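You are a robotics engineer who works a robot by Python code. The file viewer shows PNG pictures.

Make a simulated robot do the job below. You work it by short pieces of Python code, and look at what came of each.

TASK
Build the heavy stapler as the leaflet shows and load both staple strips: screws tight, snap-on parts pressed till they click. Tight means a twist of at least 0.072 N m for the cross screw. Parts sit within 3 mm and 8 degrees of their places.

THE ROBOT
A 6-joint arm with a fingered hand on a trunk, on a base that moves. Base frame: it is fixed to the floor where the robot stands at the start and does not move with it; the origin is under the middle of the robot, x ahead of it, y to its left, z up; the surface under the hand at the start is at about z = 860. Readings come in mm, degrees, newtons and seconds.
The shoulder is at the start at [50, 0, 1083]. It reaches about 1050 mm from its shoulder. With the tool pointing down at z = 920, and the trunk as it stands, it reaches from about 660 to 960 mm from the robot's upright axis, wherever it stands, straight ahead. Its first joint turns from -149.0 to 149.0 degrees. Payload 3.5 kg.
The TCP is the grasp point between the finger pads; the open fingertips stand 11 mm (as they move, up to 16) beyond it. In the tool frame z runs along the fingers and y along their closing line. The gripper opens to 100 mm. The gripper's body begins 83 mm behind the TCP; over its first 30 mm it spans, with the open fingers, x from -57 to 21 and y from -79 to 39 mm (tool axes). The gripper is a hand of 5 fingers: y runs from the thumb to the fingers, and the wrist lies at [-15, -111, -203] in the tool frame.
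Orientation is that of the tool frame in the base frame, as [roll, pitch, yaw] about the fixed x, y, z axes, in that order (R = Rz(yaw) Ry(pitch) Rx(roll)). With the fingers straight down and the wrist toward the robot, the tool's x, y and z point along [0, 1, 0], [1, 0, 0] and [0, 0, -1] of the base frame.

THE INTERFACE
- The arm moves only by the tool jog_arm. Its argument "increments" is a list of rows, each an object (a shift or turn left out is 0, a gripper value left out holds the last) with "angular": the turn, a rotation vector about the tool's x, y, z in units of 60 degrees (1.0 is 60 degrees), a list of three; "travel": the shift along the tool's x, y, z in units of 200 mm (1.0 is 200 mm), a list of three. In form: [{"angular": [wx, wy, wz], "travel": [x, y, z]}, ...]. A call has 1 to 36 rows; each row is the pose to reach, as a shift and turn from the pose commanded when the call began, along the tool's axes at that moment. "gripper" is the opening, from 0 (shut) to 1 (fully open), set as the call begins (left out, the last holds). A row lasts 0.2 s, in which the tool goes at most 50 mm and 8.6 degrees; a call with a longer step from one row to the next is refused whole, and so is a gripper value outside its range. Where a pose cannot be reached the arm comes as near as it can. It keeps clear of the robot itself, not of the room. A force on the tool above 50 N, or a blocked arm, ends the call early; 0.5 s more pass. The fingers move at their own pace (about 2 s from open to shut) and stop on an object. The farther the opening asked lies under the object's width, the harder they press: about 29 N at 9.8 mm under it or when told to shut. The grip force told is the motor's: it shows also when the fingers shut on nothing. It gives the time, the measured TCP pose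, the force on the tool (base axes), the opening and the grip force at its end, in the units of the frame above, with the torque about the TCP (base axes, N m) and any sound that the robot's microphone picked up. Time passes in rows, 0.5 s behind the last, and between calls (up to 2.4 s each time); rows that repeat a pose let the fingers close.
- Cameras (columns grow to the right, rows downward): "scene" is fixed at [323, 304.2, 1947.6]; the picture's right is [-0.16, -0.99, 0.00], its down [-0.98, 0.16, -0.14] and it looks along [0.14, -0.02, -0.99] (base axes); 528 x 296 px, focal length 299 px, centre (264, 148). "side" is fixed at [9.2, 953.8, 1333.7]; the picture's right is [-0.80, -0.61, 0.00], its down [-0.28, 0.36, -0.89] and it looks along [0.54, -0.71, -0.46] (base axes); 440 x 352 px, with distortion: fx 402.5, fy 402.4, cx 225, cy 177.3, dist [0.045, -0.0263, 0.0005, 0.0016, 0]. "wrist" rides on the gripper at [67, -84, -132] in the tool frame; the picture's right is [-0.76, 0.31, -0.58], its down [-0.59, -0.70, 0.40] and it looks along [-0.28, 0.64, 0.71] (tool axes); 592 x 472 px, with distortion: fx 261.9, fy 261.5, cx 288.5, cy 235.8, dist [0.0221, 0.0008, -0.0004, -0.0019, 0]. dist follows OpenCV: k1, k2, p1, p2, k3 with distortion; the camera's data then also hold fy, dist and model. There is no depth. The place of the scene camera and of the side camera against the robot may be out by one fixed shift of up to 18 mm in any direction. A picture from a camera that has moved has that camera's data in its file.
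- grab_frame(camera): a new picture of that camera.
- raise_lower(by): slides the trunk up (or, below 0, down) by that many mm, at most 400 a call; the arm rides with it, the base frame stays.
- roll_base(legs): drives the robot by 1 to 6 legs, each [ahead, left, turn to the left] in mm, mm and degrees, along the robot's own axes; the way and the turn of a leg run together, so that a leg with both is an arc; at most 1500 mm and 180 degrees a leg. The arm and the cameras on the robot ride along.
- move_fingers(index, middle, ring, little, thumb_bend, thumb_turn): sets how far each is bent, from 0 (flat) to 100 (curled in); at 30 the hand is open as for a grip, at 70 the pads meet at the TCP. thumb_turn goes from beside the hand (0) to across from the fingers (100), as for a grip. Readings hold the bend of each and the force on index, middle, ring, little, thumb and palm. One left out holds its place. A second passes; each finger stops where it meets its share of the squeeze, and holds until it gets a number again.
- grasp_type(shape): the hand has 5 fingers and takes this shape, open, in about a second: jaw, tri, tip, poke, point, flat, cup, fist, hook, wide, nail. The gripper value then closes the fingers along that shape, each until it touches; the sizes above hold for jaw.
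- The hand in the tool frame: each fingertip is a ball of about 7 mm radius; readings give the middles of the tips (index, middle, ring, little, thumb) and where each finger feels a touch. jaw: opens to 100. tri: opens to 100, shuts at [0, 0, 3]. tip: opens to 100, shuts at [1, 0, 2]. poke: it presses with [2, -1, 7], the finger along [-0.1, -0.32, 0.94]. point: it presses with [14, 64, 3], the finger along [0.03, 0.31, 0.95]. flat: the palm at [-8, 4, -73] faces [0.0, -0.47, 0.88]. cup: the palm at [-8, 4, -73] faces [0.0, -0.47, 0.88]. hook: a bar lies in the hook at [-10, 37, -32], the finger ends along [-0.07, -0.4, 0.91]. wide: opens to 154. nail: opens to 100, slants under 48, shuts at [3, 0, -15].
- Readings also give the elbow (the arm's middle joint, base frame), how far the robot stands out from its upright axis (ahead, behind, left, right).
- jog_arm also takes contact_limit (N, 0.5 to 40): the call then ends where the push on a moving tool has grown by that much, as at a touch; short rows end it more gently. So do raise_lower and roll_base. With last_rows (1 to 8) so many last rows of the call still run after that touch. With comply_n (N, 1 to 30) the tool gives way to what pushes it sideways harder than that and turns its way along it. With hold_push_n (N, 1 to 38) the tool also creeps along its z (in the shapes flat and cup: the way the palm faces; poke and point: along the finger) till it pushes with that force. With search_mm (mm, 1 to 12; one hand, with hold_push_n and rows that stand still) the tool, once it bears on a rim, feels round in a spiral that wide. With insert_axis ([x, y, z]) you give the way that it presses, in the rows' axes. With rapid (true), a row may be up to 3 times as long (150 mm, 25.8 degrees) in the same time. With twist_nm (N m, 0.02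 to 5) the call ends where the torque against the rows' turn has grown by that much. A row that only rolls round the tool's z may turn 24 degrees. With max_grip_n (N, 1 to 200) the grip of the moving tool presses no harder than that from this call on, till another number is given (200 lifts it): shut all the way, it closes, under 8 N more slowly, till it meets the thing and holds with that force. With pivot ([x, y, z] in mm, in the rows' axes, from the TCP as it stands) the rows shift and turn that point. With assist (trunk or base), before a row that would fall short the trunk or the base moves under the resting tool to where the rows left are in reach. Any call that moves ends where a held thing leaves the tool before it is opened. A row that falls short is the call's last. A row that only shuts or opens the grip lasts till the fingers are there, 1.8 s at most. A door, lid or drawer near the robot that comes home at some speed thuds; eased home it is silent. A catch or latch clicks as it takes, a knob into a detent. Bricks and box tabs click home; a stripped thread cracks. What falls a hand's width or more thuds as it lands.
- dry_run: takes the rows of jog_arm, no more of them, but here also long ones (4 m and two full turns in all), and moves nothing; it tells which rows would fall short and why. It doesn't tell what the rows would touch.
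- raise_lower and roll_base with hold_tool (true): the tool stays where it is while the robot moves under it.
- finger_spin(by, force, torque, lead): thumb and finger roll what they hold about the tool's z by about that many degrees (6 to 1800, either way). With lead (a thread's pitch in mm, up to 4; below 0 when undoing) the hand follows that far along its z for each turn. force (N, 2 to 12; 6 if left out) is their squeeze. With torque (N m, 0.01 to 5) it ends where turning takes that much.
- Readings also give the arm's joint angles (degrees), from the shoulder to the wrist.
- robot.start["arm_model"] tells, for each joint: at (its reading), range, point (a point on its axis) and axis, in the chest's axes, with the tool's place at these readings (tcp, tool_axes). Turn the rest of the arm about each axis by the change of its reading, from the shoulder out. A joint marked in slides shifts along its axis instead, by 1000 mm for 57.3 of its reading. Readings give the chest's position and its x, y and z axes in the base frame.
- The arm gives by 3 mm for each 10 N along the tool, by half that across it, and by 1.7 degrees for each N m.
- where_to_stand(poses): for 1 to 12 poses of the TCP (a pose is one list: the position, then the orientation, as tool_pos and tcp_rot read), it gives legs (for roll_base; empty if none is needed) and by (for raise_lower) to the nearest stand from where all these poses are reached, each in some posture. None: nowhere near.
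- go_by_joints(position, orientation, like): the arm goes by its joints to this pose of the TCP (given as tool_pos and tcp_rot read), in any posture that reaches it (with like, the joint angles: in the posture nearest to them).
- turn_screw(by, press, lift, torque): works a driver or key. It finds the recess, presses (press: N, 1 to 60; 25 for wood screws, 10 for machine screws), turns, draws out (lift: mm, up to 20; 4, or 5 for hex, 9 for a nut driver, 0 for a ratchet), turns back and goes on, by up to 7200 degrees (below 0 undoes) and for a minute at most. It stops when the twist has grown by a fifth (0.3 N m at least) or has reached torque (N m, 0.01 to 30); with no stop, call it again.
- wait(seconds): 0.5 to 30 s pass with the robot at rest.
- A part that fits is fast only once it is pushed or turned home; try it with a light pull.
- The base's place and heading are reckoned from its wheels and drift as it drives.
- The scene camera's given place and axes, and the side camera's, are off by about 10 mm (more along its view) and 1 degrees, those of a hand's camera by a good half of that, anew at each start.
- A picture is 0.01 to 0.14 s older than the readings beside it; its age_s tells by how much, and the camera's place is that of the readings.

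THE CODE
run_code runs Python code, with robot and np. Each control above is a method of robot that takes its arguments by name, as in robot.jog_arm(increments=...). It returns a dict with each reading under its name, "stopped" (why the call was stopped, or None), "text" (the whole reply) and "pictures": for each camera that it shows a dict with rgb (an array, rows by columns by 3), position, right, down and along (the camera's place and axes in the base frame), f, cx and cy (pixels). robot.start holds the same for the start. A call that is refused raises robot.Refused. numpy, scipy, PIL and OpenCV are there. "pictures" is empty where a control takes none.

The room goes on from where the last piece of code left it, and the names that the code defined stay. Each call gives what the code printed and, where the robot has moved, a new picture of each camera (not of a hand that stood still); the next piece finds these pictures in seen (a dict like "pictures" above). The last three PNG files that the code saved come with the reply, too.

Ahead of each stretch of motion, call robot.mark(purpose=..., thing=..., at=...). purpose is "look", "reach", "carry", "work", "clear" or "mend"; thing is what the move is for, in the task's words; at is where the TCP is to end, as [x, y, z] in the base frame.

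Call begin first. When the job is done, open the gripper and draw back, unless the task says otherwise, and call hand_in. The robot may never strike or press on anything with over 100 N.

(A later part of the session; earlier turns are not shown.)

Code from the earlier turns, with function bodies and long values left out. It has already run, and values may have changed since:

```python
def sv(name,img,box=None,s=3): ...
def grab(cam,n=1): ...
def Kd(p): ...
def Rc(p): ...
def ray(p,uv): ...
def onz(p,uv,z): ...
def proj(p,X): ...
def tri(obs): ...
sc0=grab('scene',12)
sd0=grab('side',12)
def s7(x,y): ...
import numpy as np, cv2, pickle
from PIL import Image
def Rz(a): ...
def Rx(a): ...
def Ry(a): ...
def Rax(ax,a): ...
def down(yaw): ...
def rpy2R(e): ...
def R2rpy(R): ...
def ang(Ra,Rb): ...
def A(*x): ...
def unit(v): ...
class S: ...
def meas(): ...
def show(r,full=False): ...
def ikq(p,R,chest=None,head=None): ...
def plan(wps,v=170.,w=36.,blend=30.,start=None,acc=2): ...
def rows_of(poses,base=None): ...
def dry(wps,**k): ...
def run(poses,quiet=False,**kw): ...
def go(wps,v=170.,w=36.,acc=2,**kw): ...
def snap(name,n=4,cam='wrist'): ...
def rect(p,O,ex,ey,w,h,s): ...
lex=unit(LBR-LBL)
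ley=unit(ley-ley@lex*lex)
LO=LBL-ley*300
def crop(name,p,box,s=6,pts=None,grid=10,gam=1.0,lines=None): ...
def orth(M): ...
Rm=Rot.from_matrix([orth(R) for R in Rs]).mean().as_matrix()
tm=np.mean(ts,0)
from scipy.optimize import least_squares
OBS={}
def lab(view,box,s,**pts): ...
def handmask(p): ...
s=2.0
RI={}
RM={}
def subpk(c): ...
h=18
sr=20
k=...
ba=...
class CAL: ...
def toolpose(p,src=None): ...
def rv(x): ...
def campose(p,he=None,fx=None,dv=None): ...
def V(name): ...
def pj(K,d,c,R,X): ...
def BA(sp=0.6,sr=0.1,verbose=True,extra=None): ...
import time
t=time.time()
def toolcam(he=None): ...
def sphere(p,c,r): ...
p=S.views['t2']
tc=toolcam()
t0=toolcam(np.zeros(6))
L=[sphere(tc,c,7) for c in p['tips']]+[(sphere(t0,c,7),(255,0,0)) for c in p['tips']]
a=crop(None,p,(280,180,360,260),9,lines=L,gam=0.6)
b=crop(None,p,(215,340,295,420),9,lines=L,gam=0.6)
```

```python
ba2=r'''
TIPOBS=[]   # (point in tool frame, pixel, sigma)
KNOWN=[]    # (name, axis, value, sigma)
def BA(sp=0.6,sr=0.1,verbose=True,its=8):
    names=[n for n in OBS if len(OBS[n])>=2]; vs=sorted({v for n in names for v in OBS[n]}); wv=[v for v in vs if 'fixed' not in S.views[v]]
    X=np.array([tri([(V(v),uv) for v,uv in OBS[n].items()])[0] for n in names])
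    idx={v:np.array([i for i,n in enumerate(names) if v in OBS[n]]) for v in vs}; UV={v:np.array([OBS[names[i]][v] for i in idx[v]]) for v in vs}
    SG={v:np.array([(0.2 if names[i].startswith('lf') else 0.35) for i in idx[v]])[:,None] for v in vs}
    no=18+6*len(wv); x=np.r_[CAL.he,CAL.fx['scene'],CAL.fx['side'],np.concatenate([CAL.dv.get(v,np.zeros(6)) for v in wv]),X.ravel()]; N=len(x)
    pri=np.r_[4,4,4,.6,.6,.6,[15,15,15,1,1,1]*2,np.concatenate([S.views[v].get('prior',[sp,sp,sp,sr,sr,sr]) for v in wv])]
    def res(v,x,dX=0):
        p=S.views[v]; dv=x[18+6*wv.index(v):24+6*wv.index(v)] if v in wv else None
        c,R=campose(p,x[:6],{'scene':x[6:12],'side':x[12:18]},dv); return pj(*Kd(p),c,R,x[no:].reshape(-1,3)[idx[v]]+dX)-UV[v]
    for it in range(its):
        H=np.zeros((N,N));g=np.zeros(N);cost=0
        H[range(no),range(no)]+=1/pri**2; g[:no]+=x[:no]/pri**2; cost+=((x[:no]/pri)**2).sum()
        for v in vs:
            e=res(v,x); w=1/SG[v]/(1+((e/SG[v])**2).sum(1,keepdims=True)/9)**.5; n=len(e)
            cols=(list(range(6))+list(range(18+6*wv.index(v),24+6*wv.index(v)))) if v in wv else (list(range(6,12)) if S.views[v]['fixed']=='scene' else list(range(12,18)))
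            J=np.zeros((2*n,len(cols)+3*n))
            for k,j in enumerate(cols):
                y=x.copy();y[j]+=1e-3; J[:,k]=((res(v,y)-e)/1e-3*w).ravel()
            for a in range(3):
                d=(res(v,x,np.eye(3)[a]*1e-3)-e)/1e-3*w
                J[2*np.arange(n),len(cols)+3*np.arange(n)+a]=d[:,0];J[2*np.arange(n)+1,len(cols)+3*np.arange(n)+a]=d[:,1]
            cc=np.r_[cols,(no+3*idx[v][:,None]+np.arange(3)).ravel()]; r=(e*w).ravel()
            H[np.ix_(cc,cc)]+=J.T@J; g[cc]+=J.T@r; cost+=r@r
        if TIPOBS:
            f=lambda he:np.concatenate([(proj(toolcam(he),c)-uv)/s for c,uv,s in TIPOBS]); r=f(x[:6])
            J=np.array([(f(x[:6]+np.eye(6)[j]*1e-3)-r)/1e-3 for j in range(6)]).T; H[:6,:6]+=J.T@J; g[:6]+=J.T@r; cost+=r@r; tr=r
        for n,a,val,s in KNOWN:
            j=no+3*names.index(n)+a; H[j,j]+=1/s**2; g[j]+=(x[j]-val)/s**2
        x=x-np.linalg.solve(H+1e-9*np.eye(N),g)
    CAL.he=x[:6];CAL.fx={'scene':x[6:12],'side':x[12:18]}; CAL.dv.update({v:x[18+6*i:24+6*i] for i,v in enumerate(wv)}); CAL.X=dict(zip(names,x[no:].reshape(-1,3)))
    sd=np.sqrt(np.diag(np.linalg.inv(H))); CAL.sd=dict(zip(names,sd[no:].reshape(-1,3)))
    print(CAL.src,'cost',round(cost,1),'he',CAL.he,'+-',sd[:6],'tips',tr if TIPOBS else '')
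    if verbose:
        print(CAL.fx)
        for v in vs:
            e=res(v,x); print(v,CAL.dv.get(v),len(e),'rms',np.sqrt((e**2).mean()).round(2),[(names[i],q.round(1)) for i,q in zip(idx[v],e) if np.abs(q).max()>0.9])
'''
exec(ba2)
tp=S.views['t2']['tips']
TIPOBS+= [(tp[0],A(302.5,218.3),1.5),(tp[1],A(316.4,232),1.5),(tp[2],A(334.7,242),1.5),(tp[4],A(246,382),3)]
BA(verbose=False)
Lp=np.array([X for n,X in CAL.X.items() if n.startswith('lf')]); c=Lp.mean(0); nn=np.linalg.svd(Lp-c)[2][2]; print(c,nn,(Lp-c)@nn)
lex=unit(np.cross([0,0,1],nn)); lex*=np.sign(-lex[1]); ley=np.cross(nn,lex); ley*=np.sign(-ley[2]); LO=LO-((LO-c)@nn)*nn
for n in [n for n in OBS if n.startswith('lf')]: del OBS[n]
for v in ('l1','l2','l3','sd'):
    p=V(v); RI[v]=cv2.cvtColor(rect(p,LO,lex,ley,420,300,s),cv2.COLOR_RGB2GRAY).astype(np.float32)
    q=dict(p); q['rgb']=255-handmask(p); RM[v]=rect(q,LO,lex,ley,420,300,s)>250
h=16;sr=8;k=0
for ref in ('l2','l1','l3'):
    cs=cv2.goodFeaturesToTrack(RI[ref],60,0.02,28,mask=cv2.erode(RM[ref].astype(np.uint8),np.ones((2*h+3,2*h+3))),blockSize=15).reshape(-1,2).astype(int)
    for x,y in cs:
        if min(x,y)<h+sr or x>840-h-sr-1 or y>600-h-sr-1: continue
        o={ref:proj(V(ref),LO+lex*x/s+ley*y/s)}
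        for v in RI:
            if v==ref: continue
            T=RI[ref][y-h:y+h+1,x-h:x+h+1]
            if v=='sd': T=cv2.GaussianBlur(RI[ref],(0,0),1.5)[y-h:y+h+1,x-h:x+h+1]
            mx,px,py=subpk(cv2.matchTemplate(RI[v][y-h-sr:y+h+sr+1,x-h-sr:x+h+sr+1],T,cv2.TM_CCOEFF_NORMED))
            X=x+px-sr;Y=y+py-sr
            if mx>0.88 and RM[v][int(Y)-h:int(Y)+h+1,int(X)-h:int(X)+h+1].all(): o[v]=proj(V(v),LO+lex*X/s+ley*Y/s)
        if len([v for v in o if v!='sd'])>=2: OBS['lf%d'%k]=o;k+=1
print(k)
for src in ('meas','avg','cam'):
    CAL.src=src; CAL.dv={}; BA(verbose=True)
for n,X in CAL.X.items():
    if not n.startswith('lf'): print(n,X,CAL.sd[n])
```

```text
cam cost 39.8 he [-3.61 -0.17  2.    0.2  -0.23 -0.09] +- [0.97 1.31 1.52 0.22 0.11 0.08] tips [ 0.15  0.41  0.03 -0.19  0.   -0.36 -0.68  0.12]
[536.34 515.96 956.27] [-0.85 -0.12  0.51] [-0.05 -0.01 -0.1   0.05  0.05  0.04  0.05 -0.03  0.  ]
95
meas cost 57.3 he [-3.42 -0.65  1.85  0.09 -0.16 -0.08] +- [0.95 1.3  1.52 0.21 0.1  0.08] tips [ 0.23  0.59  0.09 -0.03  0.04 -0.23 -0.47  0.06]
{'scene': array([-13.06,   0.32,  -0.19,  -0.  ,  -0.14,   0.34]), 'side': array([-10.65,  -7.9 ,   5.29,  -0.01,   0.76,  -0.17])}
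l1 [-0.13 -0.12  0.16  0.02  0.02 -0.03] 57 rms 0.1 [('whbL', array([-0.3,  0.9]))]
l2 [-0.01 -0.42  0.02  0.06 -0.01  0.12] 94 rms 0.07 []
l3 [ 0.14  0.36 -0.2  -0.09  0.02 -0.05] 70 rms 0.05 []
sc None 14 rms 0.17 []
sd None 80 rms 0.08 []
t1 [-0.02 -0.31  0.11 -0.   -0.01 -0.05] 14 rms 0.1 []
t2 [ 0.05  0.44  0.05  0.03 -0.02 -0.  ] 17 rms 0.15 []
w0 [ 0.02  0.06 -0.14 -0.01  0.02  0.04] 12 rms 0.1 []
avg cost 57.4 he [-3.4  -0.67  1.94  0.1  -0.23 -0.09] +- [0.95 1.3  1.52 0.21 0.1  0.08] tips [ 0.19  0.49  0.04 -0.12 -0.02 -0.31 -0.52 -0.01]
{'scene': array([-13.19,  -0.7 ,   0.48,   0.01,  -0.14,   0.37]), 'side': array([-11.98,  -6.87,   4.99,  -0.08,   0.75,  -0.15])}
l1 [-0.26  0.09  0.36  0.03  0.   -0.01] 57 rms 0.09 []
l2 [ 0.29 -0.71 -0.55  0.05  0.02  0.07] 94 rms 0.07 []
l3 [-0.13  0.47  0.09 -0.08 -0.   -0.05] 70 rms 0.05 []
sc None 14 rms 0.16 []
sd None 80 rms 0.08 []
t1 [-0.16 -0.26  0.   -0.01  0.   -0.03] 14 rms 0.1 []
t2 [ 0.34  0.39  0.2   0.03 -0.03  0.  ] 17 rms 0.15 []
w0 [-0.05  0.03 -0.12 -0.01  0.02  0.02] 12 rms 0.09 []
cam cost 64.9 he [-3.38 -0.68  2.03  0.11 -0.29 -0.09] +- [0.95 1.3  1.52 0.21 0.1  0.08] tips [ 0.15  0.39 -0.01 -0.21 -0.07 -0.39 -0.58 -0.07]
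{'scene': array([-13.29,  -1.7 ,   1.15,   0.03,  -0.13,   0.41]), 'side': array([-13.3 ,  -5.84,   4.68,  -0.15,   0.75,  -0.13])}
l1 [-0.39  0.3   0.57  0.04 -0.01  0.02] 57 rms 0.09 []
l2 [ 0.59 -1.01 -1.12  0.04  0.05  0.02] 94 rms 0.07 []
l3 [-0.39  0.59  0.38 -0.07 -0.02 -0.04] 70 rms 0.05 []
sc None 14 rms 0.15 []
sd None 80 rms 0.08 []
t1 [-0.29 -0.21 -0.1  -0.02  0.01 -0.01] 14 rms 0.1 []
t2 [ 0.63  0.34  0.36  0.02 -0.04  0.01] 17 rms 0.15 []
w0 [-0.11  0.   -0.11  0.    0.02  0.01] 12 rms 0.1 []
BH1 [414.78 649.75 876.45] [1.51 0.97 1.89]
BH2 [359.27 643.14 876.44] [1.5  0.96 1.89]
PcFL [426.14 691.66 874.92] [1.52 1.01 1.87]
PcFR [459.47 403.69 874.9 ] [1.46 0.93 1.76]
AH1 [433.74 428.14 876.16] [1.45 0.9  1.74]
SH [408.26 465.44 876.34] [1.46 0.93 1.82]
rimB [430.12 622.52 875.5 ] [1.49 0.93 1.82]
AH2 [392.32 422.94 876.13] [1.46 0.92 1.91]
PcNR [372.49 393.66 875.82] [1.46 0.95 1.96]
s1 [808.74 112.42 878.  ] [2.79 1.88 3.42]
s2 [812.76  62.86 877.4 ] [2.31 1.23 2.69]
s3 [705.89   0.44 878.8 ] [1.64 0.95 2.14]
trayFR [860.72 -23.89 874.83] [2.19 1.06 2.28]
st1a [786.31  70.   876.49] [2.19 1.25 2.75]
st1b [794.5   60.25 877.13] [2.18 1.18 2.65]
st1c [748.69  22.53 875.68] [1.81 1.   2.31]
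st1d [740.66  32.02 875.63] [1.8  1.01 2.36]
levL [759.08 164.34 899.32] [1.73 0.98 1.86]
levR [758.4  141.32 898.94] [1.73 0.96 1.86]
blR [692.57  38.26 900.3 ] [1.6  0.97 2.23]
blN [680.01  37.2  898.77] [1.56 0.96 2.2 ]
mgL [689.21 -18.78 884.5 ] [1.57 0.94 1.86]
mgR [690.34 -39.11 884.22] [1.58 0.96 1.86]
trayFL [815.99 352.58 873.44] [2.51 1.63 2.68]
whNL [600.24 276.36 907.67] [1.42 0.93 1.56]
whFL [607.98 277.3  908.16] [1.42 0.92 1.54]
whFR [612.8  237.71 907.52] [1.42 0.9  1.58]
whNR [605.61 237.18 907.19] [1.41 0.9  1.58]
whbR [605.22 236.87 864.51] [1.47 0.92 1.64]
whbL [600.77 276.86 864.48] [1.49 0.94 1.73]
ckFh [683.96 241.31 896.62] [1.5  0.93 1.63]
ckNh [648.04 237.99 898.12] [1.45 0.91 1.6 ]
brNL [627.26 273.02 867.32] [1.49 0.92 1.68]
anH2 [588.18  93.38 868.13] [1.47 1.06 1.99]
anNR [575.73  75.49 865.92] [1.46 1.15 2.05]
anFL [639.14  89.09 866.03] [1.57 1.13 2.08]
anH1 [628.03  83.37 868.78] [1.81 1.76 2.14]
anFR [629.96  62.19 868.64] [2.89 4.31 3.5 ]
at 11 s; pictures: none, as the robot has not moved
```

```python
def toolpose(p,src=None):
    R=orth(Rc(p))@Rm.T; a=np.array(p['position'])-R@tm
    return 0.25*a+0.75*p['tp'],orth(R+p['tR'])
CAL.src='mix'; CAL.dv={}; BA(sp=0.4,sr=0.07,verbose=False)
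def dry1(wps):
    r=robot.dry_run(increments=rows_of([(np.array(p,float),R) for p,R in wps])); return r['text'].split('\nfingertips')[0]
for pos in (A(620,150,900),A(575,-38,880)):
    for y in (60,70,80,97,110):
        print(pos,y,ikq(pos,down(y)),dry1([(A(660,200,1000),down(20)),(pos+A(0,0,50),down(y)),(pos,down(y))]))
```

```text
mix cost 60.3 he [-3.63 -0.6   2.01  0.09 -0.18 -0.1 ] +- [0.88 1.2  1.42 0.16 0.08 0.06] tips [ 0.15  0.46  0.02 -0.15 -0.02 -0.34 -0.58  0.03]
[620. 150. 900.] 60 {'L': 530, 'el': np.float64(2.2), 'az': np.float64(4.8), 'j6': np.float64(71.8), 'ok': True} every row is in reach
[620. 150. 900.] 70 {'L': 548, 'el': np.float64(2.1), 'az': np.float64(4.1), 'j6': np.float64(77.5), 'ok': True} every row is in reach
[620. 150. 900.] 80 {'L': 567, 'el': np.float64(2.0), 'az': np.float64(3.7), 'j6': np.float64(83.5), 'ok': True} every row is in reach
[620. 150. 900.] 97 {'L': 600, 'el': np.float64(1.9), 'az': np.float64(3.8), 'j6': np.float64(93.4), 'ok': True} would fall short: row 2, 3 (row 2: the arm would meet the robot's body; short by 20.0 mm and 19.0 degrees; the last pose is in reach with the trunk moved by 50.0 mm; with assist the robot looks for a place from which the rows are in reach)
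[620. 150. 900.] 110 {'L': 624, 'el': np.float64(1.8), 'az': np.float64(4.5), 'j6': np.float64(100.7), 'ok': True} would fall short: row 2, 3 (row 2: the arm would meet the robot's body; short by 28.0 mm and 32.0 degrees; another posture of the arm reaches the last pose; with assist the robot looks for a place from which the rows are in reach)
[575. -38. 880.] 60 {'L': 503, 'el': np.float64(-0.0), 'az': np.float64(-16.6), 'j6': np.float64(82.0), 'ok': True} every row is in reach
[575. -38. 880.] 70 {'L': 523, 'el': np.float64(-0.0), 'az': np.float64(-16.6), 'j6': np.float64(87.9), 'ok': True} would fall short: row 2 (row 2: the arm would meet the robot's body; short by 37.0 mm and 7.0 degrees; another posture of the arm reaches the last pose; with assist the robot looks for a place from which the rows are in reach)
[575. -38. 880.] 80 {'L': 542, 'el': np.float64(-0.0), 'az': np.float64(-16.3), 'j6': np.float64(93.8), 'ok': True} would fall short: row 2, 3 (row 2: the arm would meet the robot's body; short by 66.0 mm and 15.0 degrees; another posture of the arm reaches the last pose; with assist the robot looks for a place from which the rows are in reach)
[575. -38. 880.] 97 {'L': 573, 'el': np.float64(-0.0), 'az': np.float64(-15.0), 'j6': np.float64(103.0), 'ok': True} would fall short: row 2, 3 (row 2: the arm would meet the robot's body; short by 101.0 mm and 30.0 degrees; another posture of the arm reaches the last pose; with assist the robot looks for a place from which the rows are in reach)
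[575. -38. 880.] 110 {'L': 593, 'el': np.float64(-0.0), 'az': np.float64(-13.6), 'j6': np.float64(109.4), 'ok': True} would fall short: row 2, 3 (row 2: the arm would meet the robot's body; short by 120.0 mm and 42.0 degrees; another posture of the arm reaches the last pose; with assist the robot looks for a place from which the rows are in reach)
at 11 s; pictures: scene, wrist, side
```

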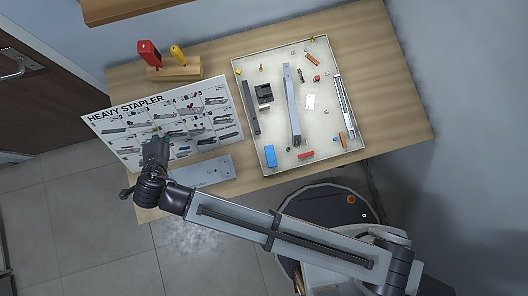

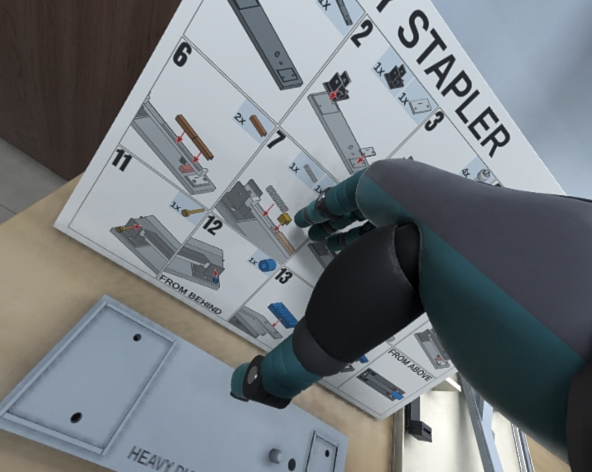

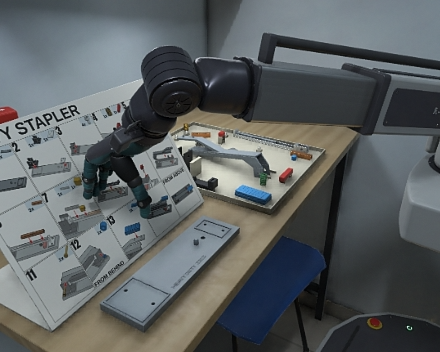

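```python
def dryv(wps,dz=0,shift=(0,0,0)):
    # dry run as if the trunk were dz higher and the base were shifted
    o=A(0,0,dz)+A(*shift); return dry1([(np.array(p,float)-o,R) for p,R in wps])
for dz in (80,130):
  print('dz',dz)
  print(' bracket',dryv([(A(450,560,980),down(30)),(A(400,630,960),down(90)),(A(387,646,940),down(140)),(A(387,646,930),down(186.7)),(A(387,646,900),down(186.7))],dz))
  print(' mag',dryv([(A(660,200,1000),down(20)),(A(600,0,950),down(50)),(A(575,-38,920),down(96.7)),(A(575,-38,875),down(96.7))],dz))
  print(' lever',dryv([(A(660,200,1000),down(20)),(A(620,150,950),down(50)),(A(620,150,920),down(91)),(A(620,150,890),down(91))],dz))
print(ikq(A(387,646,900),down(186.7),chest=A(0,0,1212)),ikq(A(575,-38,875),down(96.7),chest=A(0,0,1212)))
```

```text
dz 80
 bracket every row is in reach
 mag every row is in reach
 lever every row is in reach
dz 130
 bracket every row is in reach
 mag every row is in reach
 lever every row is in reach
{'L': 815, 'el': np.float64(-7.7), 'az': np.float64(56.6), 'j6': np.float64(106.1), 'ok': False} {'L': 587, 'el': np.float64(-13.2), 'az': np.float64(-14.9), 'j6': np.float64(91.9), 'ok': True}
at 11 s; pictures: scene, wrist, side
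```

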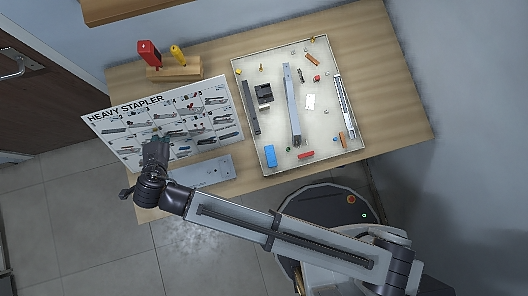

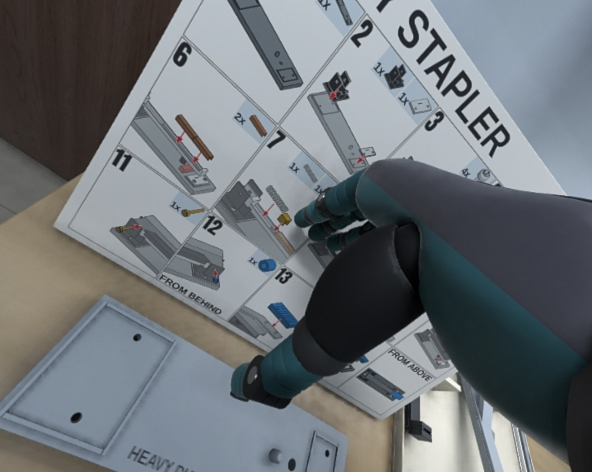

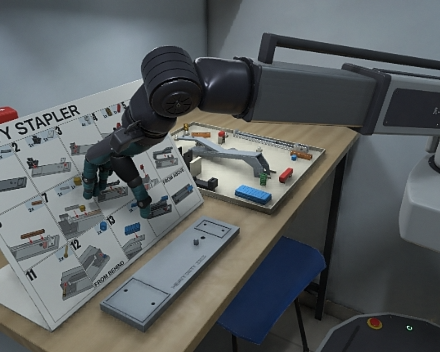

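```python
def frame(o,yaw,R=None):
    T=np.eye(4); T[:3,:3]=Rz(yaw) if R is None else R; T[:3,3]=o; return T
def tf(T,X): return np.array(X,float)@T[:3,:3].T+T[:3,3]
def inv(T): return np.linalg.inv(T)
def ortho(name,view,T,xr,yr,z=0,s=8,gam=1,grid=10,lines=None,ax='xy',stretch=False):
    p=V(view) if isinstance(view,str) else view
    e=np.eye(3); ia,ib='xyz'.index(ax[0]),'xyz'.index(ax[1]); ic=3-ia-ib
    O=tf(T,e[ia]*xr[0]+e[ib]*yr[1]+e[ic]*z); q=dict(p); q['rgb']=p['f32']
    im=rect(q,O,T[:3,ia],-T[:3,ib],xr[1]-xr[0],yr[1]-yr[0],s)
    if stretch: lo,hi=np.percentile(im[im.sum(2)>0],[1,97]); im=(im-lo)/(hi-lo)*255
    im=(255*np.clip(im/255,0,1)**gam).astype(np.uint8).copy()
    for x in range(-(-int(xr[0])//grid)*grid,int(xr[1]),grid):
        X=int(round((x-xr[0])*s)); cv2.line(im,(X,0),(X,8),(255,0,0),1); cv2.putText(im,str(x),(X-12,22),0,0.4,(255,0,0),1)
        for y in range(-(-int(yr[0])//grid)*grid,int(yr[1]),grid): cv2.circle(im,(X,int(round((yr[1]-y)*s))),1,(255,0,0),-1)
    for y in range(-(-int(yr[0])//grid)*grid,int(yr[1]),grid):
        Y=int(round((yr[1]-y)*s)); cv2.line(im,(0,Y),(8,Y),(255,0,0),1); cv2.putText(im,str(y),(10,Y+4),0,0.4,(255,0,0),1)
    for L in lines or []:
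        L=np.array(L,float); q=np.round(np.c_[L[:,0]-xr[0],yr[1]-L[:,1]]*s*16).astype(np.int32); cv2.polylines(im,[q],False,(0,255,0),1,cv2.LINE_AA,4)
    if name: Image.fromarray(im).save(name)
    return im
def plate_frame():
    X=CAL.X; b=(X['BH1']+X['BH2'])/2; a=(X['AH1']+X['AH2'])/2; d=a-b
    z=np.mean([X[n][2] for n in('BH1','BH2','AH1','AH2','SH')])
    return frame(A(b[0],b[1],z),np.degrees(np.arctan2(d[1],d[0])))
TP=plate_frame(); print(TP,np.degrees(np.arctan2(TP[1,0],TP[0,0])))
for n in('BH1','BH2','AH1','AH2','SH','PcFL','PcFR','PcNR'): print(n,tf(inv(TP),CAL.X[n]))
ortho('a.png','l3',TP,(-55,45),(-50,50),z=2,s=10,stretch=True)
a=ortho(None,'l1',TP,(190,260),(-50,50),z=2,s=10,stretch=True);b=ortho(None,'l2',TP,(150,260),(-50,50),z=2,s=10,stretch=True)
Image.fromarray(np.hstack([b[:,:900],a])).save('b.png')
TT=frame(A(666,240,864.5),96.7)
a=ortho(None,'t2',TT,(-45,45),(-45,45),z=3,s=8,gam=.6);b=ortho(None,'t2',TT,(-45,45),(-45,45),z=44,s=8,gam=.6)
Image.fromarray(np.hstack([a,b])).save('c.png')
```

```text
[[  0.12   0.99   0.   387.51]
 [ -0.99   0.12  -0.   646.35]
 [ -0.     0.     1.   877.43]
 [  0.     0.     0.     1.  ]] -83.30250905457845
BH1 [-0.04 27.85  0.45]
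BH2 [  0.04 -27.85   0.44]
AH1 [221.48  20.81  -0.39]
AH2 [221.8  -20.81  -0.4 ]
SH [181.58  -0.05  -0.1 ]
PcFL [-40.21  43.98  -0.98]
PcFR [248.69  43.43  -1.74]
PcNR [248.45 -43.85  -0.78]
at 11 s; pictures: a.png, b.png, c.png
```

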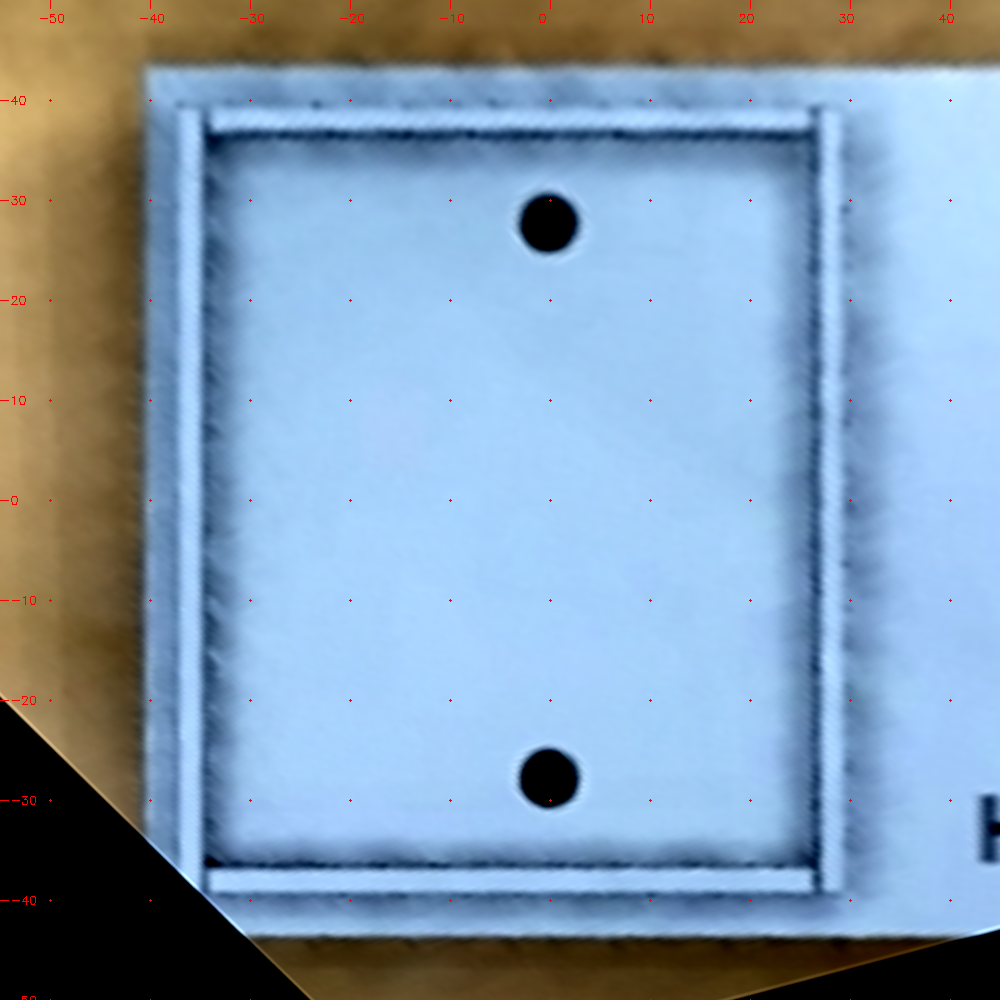

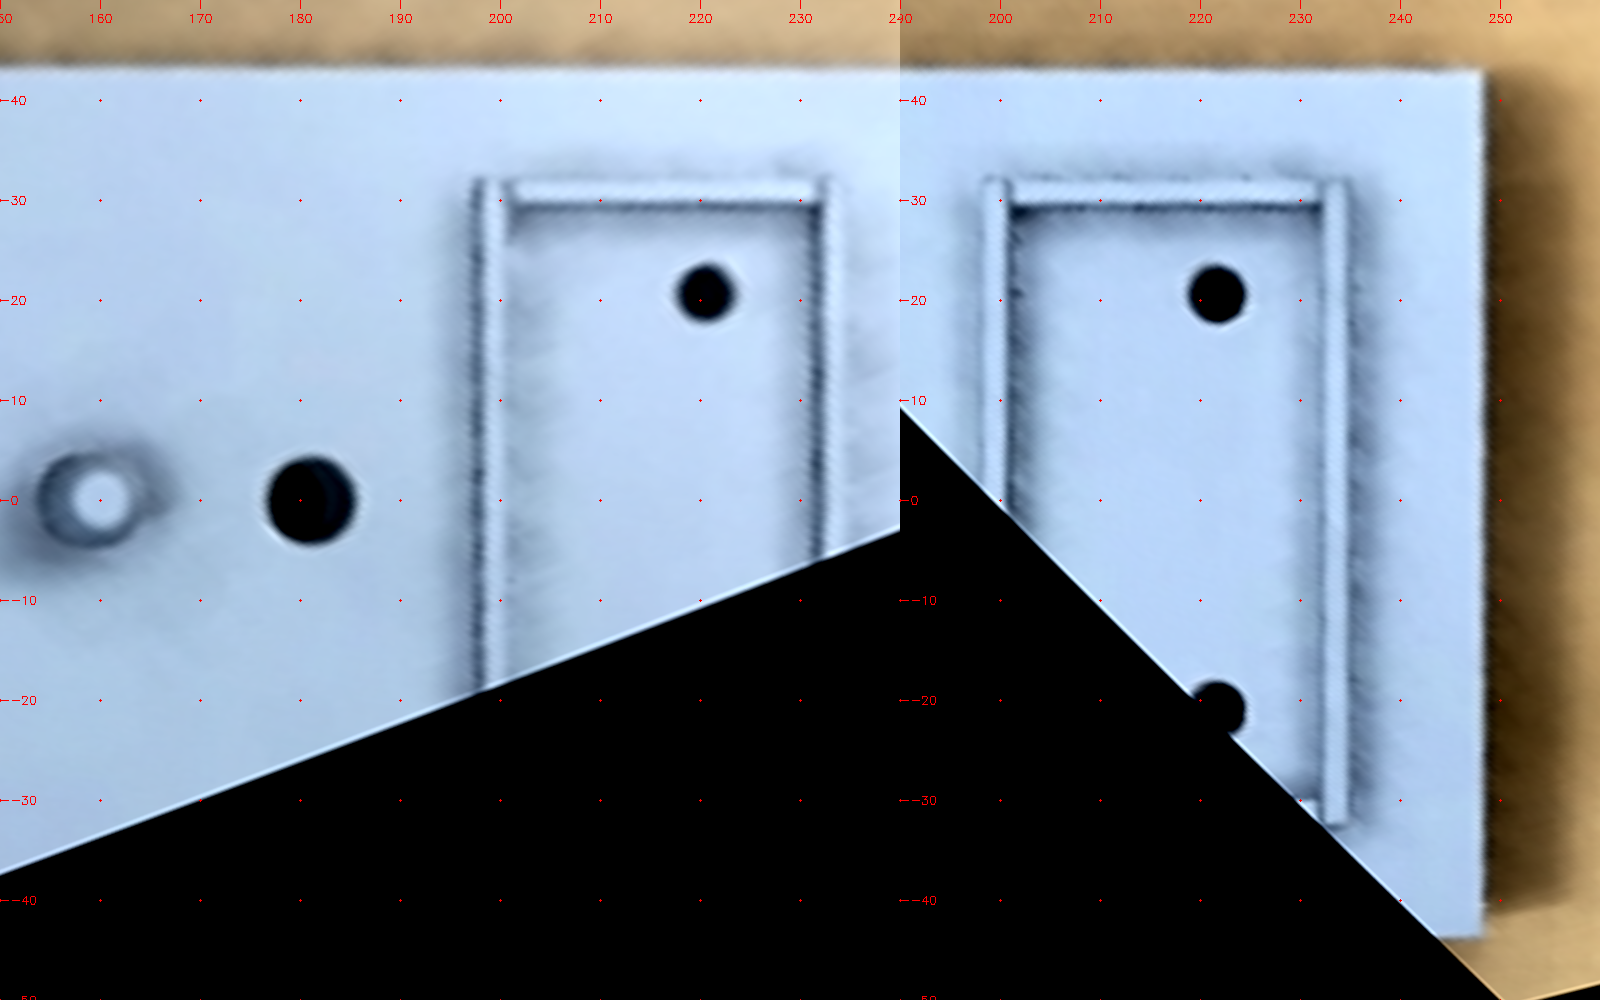

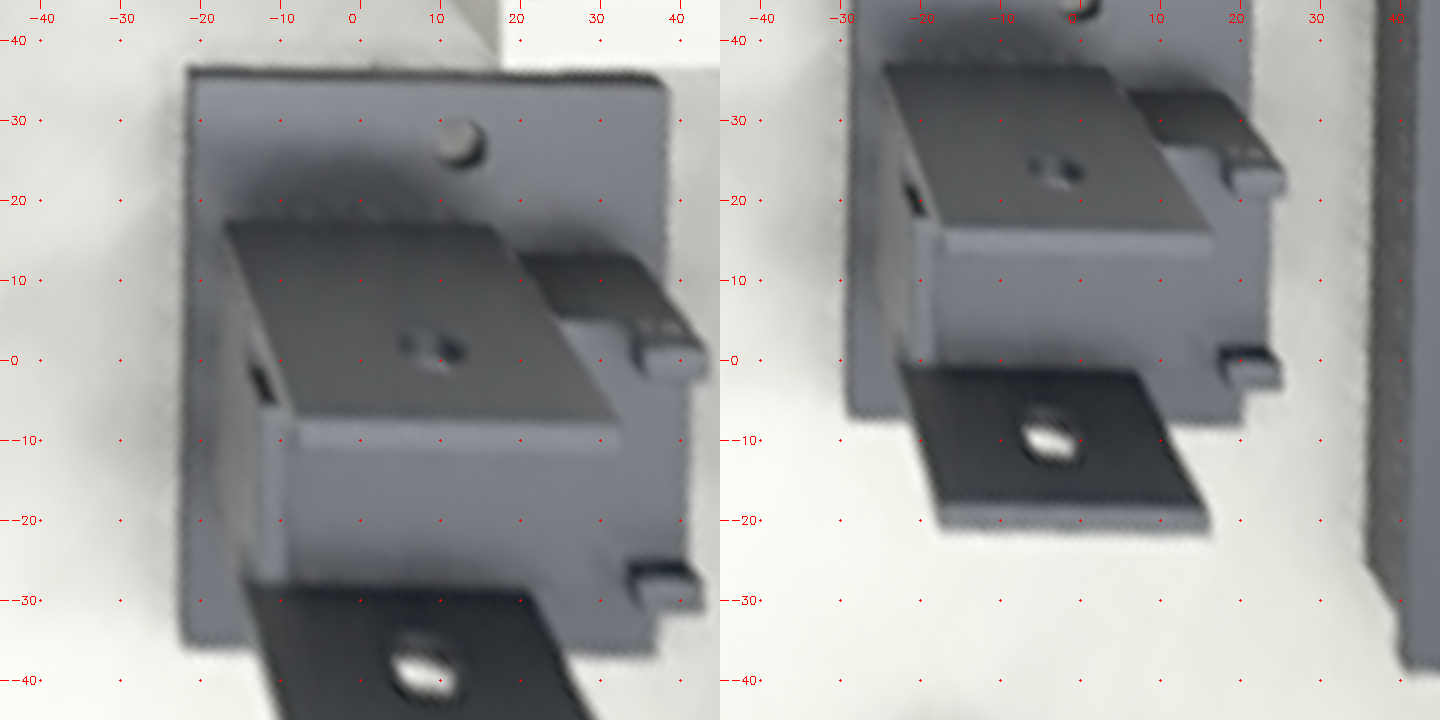

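```python
robot.mark(purpose='reach',thing='hinge bracket',at=[666,240,905])
r=robot.grasp_type(shape='tri'); S.last=r; print(r['fingertips'],r['bend'],r['grip_width'])
Rb=down(5.9)@Ry(-10); print('wrist offs',Rb@A(-15,-111,-203))
W=[(A(487,400,1015),down(8)@Ry(-3)),(A(560,268,1005),down(7)@Ry(-8)),(A(664,240,950),Rb)]
print([ikq(*w) for w in W])
r=go(W,gripper=0.55); print(r['fingertips'],r['bend'])
p=snap('b1',6); crop('a.png',p,(130,180,400,420),5,gam=0.7,grid=20)
```

```text
[[9.7, 54.9, -0.3], [-9.1, 57.0, 4.7], [-23.8, -15.4, -35.1], [-35.8, -13.7, -40.0], [0.3, -58.8, 2.3]] [31.0, 30.0, 90.0, 91.0, 29.0, 98.0] 99.8
wrist offs [-112.52    8.96  202.52]
[{'L': 518, 'el': np.float64(15.1), 'az': np.float64(49.1), 'j6': np.float64(78.3), 'ok': True}, {'L': 495, 'el': np.float64(14.6), 'az': np.float64(33.8), 'j6': np.float64(74.3), 'ok': True}, {'L': 563, 'el': np.float64(7.1), 'az': np.float64(26.2), 'j6': np.float64(65.5), 'ok': True}]
t 16.4 pos [666.5, 241.5, 949.1] rot [-179.9, 10.2, 95.9] F [-0.2, 0.9, 1.0] T [-0.06, 0.0, -0.03] w 56.9 gf 0.1 stop None
    joints allow a turn about the tool's z of: [90.0, -80.0]
    meas-cmd [ 2.5  1.5 -0.9] [-0.21  0.08 -0.02] q [-26.4, 97.0, 0.0, 5.0, -21.9, -65.6, 20.5] chest z 1082.1
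[[9.6, 33.9, 4.0], [-8.3, 35.6, 4.0], [-24.1, -15.7, -40.8], [-33.3, -16.0, -48.6], [-0.2, -35.2, 2.8]] [48.0, 48.0, 93.0, 96.0, 47.0, 100.0]
at 16 s; pictures: scene, wrist, side, a.png
```

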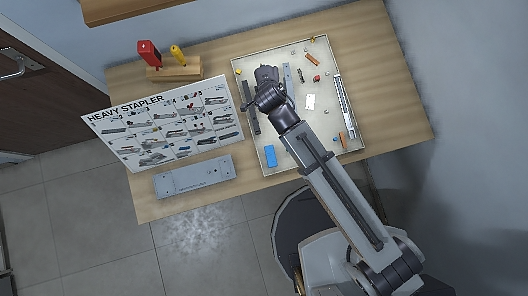

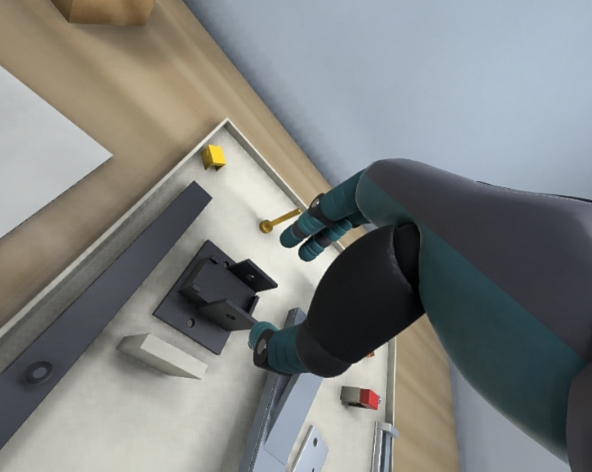

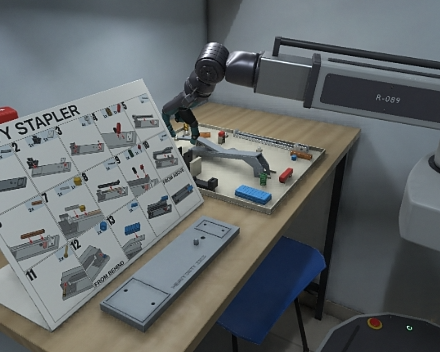

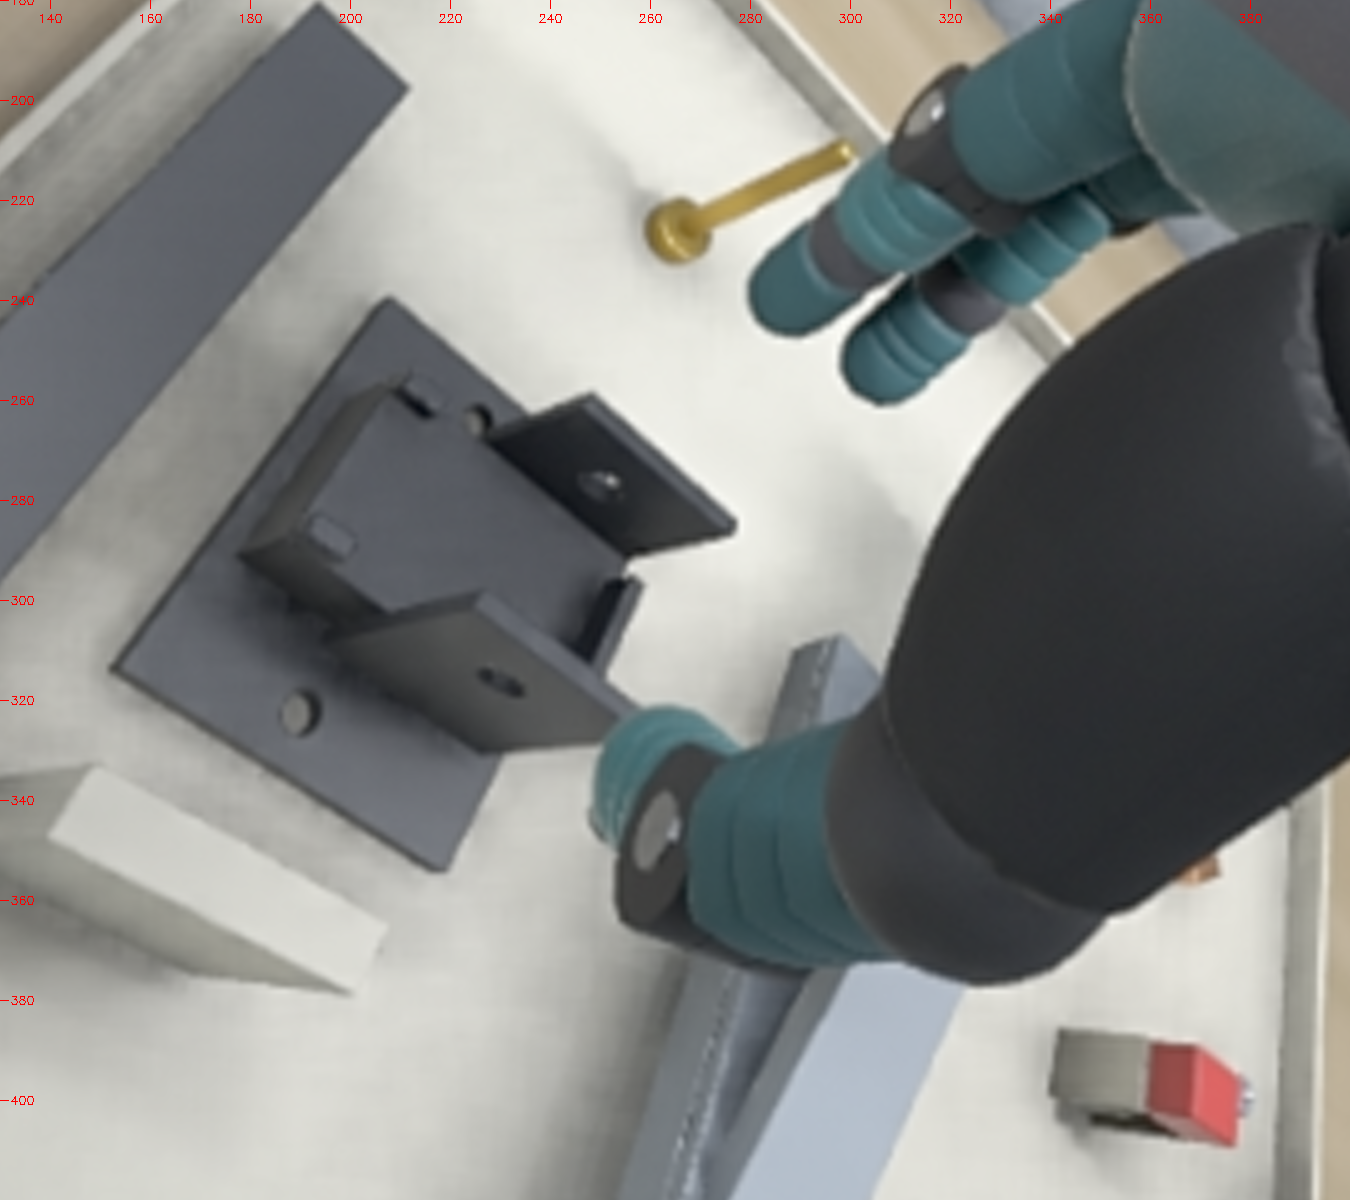

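```python
lab('b1',(130,180),5,brNL=(114,666),brFL=(389,297),brNR=(444,870),brhN=(300,713),cFoL=(592,392),cFoR=(738,523),cNoL=(470,608),cNiL=(478,591),ckFh=(599,486),ckNh=(501,682),whNL=(48,835),whFL=(92,765),whFR=(388,927),whNR=(353,992),pinT=(845,150),covL=(320,3),covR=(410,87),pinB=(678,231))
lab('t2',(40,80),5,brNR=(557,838),brFR=(837,652),brFL=(641,441),brhN=(459,677),cFoL=(715,431),cFoR=(845,573),cNoL=(545,513),cNiL=(556,507),covL=(626,224),covR=(692,298),pinB=(954,492))
OBS['brNL'].pop('l1'); OBS['whbL'].pop('l1')
tp=S.views['b1']['tips']; TIPOBS+=[(tp[0],A(130+795/5,180+291/5),1.5),(tp[1],A(130+885/5,180+360/5),1.5)]
BA(sp=0.4,sr=0.07)
for n in('brNL','brFL','brNR','brhN','cFoL','cFoR','cNoL','cNiL','ckFh','ckNh','whbR','whFR','pinT','pinB','covL','covR'): print(n,CAL.X[n],tf(inv(TT),CAL.X[n]))
TP=plate_frame(); print(TP[:3,3])
```

```text
mix cost 79.7 he [-2.48 -1.88  1.03 -0.05 -0.21 -0.1 ] +- [0.68 1.03 1.21 0.14 0.07 0.05] tips [ 0.36  1.    0.13  0.3  -0.02  0.05 -0.05 -0.34 -0.72 -0.1  -0.08 -0.92]
{'scene': array([-14.75,   0.73,   1.3 ,  -0.01,  -0.19,   0.35]), 'side': array([-13.06,  -7.18,   5.04,  -0.02,   0.61,  -0.15])}
b1 [-0.26  0.23 -0.44  0.    0.05  0.01] 18 rms 0.17 []
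l1 [-0.17  0.03  0.32  0.02 -0.01 -0.02] 55 rms 0.04 []
l2 [ 0.09 -0.5  -0.18  0.02  0.01  0.03] 94 rms 0.09 []
l3 [-0.01  0.22 -0.01 -0.06 -0.   -0.05] 70 rms 0.06 []
sc None 14 rms 0.17 []
sd None 80 rms 0.08 []
t1 [ 0.07 -0.35  0.17 -0.01 -0.01 -0.02] 14 rms 0.11 []
t2 [ 0.46  0.24  0.25  0.04 -0.07  0.01] 27 rms 0.17 []
w0 [-0.16  0.13 -0.11  0.    0.04  0.04] 12 rms 0.1 []
brNL [627.12 274.65 867.56] [38.95 34.57  3.06]
brFL [697.31 281.57 869.79] [ 37.63 -35.94   5.29]
brNR [632.67 215.86 869.52] [-20.09  35.92   5.02]
brhN [636.94 249.76 869.37] [13.08 27.72  4.87]
cFoL [682.81 258.11 913.12] [ 16.03 -18.8   48.62]
cFoR [686.28 224.77 912.8 ] [-17.49 -18.36  48.3 ]
cNoL [646.59 254.14 911.66] [16.31 17.63 47.16]
cNiL [648.97 254.57 911.63] [16.46 15.21 47.13]
ckFh [682.75 242.14 898.19] [  0.17 -16.89  33.69]
ckNh [647.31 238.95 899.53] [ 1.14 18.68 35.03]
whbR [604.68 237.97 865.74] [ 5.13 61.14  1.24]
whFR [612.17 238.71 908.73] [ 5.   53.61 44.23]
pinT [760.21 245.78 917.69] [ -5.26 -94.25  53.19]
pinB [760.08 245.63 868.87] [ -5.39 -94.1    4.37]
covL [722.6  324.79 878.56] [ 77.61 -66.11  14.06]
covR [724.87 305.06 878.23] [ 57.75 -66.06  13.73]
[386.75 647.17 878.58]
at 16 s; pictures: none, as the robot has not moved
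```

```python
def off(): return meas()[0]-S.cp
def aim(p): return np.array(p,float)-off()
def hold(n=2,**kw): return run([(S.cp,S.cR)]*n,**kw)
def grip(g,**kw):
    r=run([(S.cp,S.cR)],gripper=g,**kw); print('    tips',r['fingertips'],'ff',r['finger forces']); return r
Rb=down(5.7)@Ry(-10)
r=go([(aim(A(666.4,240.1,906.5)),Rb)],v=70,gripper=0.52)
p=snap('b2',4); crop('a.png',p,(180,200,380,400),6,gam=0.7,grid=20)
```

```text
t 17.9 pos [664.6, 239.8, 905.6] rot [-179.9, 10.1, 95.9] F [0.1, -0.1, -0.4] T [0.02, 0.0, 0.0] w 53.1 gf 0.0 stop None
    joints allow a turn about the tool's z of: [100.0, -80.0]
    meas-cmd [ 0.7  1.2 -1.8] [-0.11  0.09  0.18] q [-26.2, 92.7, 0.0, 4.7, -22.6, -61.5, 22.2] chest z 1082.1
at 18 s; pictures: scene, wrist, side, a.png
```

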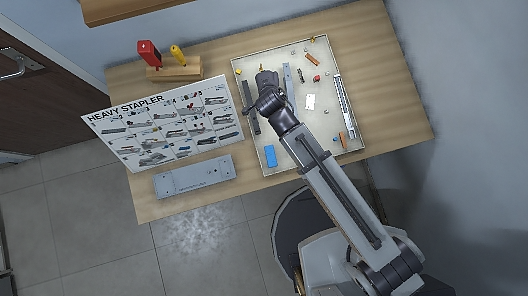

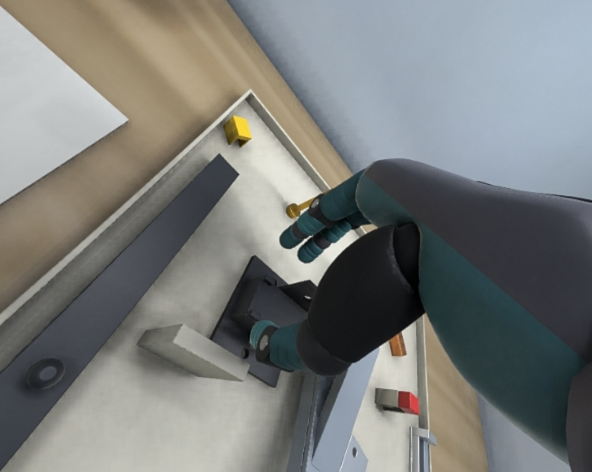

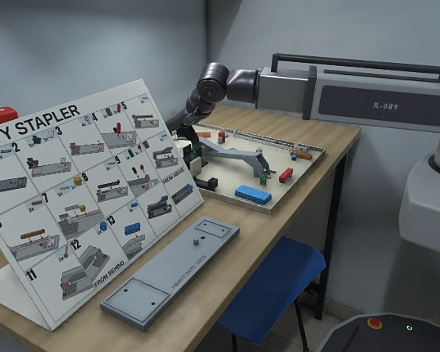

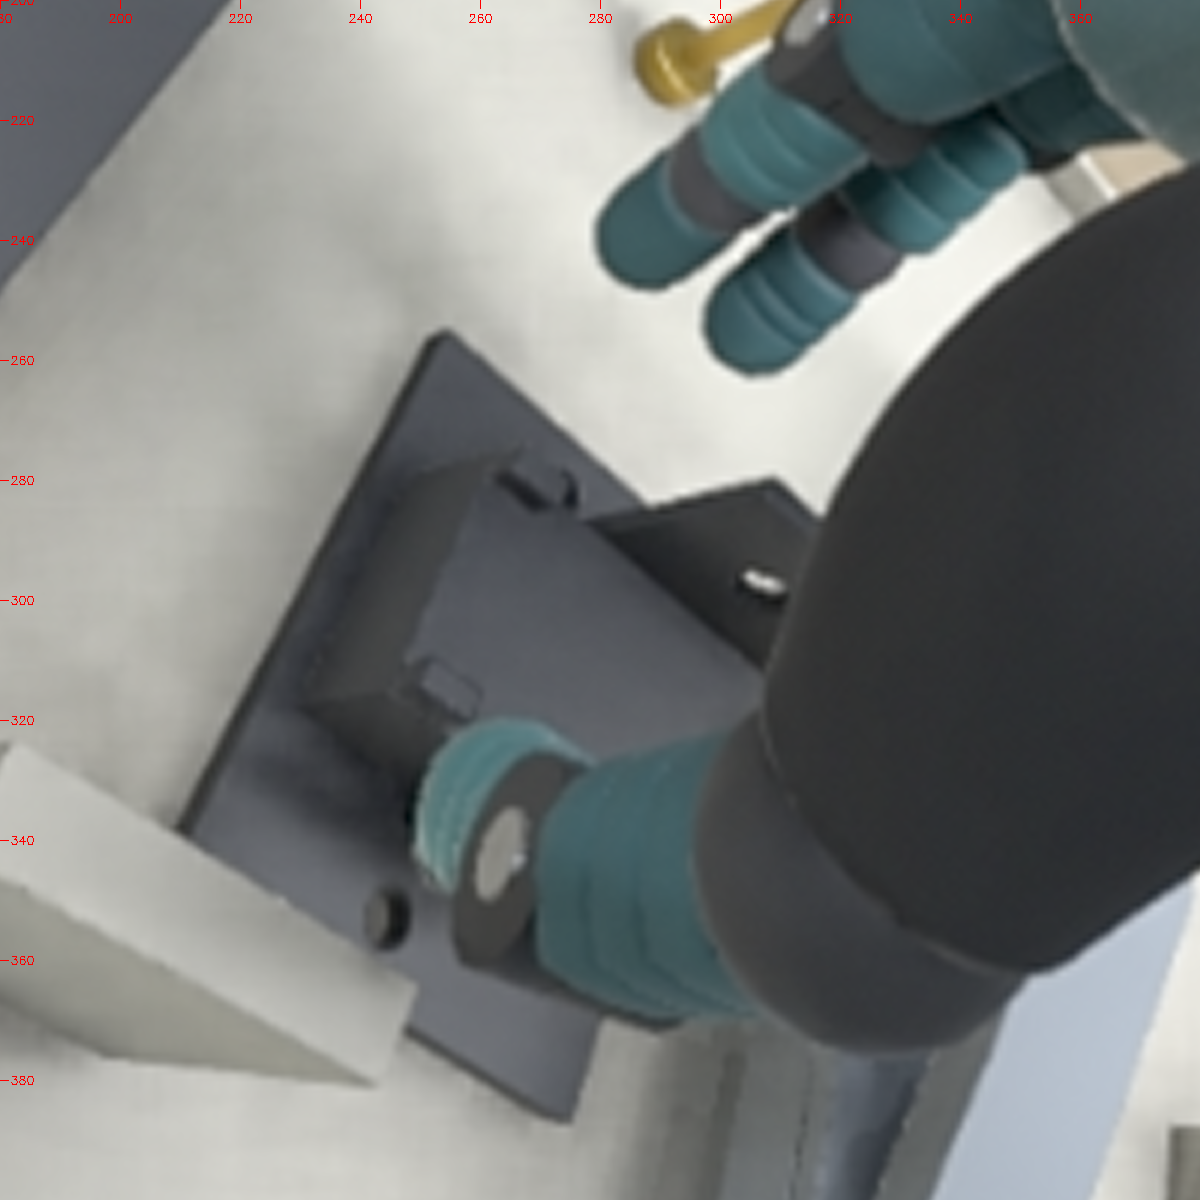

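```python
r=run([(S.cp+A(1.2,0,0),S.cR)],gripper=0.0,max_grip_n=22); print(r['fingertips'],r['finger forces'])
r=hold(2); print(r['fingertips'],r['finger forces'])
p=snap('b3',4)
def trunk(by,**k):
    z0=S.last['chest position'][2]; r=robot.raise_lower(by=by,**k); S.last=r
    if not k.get('hold_tool'): S.cp=S.cp+A(0,0,by)
    show(r); print('    meas-cmd',off(),'chest',r['chest position']); return r
if r['grip_width']>25:
    robot.mark(purpose='carry',thing='hinge bracket',at=[386,659,918])
    r=trunk(100); print(r['fingertips'],r['finger forces'])
    p=snap('b4',6); crop('a.png',p,(180,220,360,420),6,gam=0.7,grid=20)
```

```text
t 18.6 pos [664.7, 239.9, 906.0] rot [180.0, 10.1, 95.9] F [0.2, 0.0, 0.1] T [0.03, 0.02, 0.01] w 45.5 gf 0.1 stop None
    joints allow a turn about the tool's z of: [100.0, -80.0]
    meas-cmd [-0.4  1.3 -1.4] [-0.1  -0.01  0.2 ] q [-26.1, 92.7, 0.0, 4.7, -22.6, -61.5, 22.1] chest z 1082.1
[[8.8, 30.1, 3.8], [-8.2, 26.1, 3.5], [-24.1, -17.2, -41.4], [-33.3, -16.0, -48.6], [0.3, -30.2, 3.6]] [0.1, 0.0, 0.0, 0.1, 0.0, 0.0]
t 20.0 pos [665.0, 239.7, 905.9] rot [180.0, 10.1, 95.9] F [0.3, 0.5, 0.2] T [0.02, 0.01, -0.01] w 8.9 gf 0.1 stop None
    mean force: [0.26, 0.32, 0.14] | joints allow a turn about the tool's z of: [100.0, -80.0]
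    meas-cmd [-0.1  1.1 -1.5] [-0.1  -0.01  0.2 ] q [-26.1, 92.7, 0.0, 4.7, -22.6, -61.5, 22.1] chest z 1082.1
[[8.6, 7.1, 1.6], [-8.6, 13.6, 2.9], [-24.1, -17.2, -41.4], [-33.3, -16.0, -48.6], [0.9, -12.2, 2.6]] [0.0, 0.0, 0.1, 0.1, 0.0, 0.1]
at 21 s; pictures: scene, wrist, side
```

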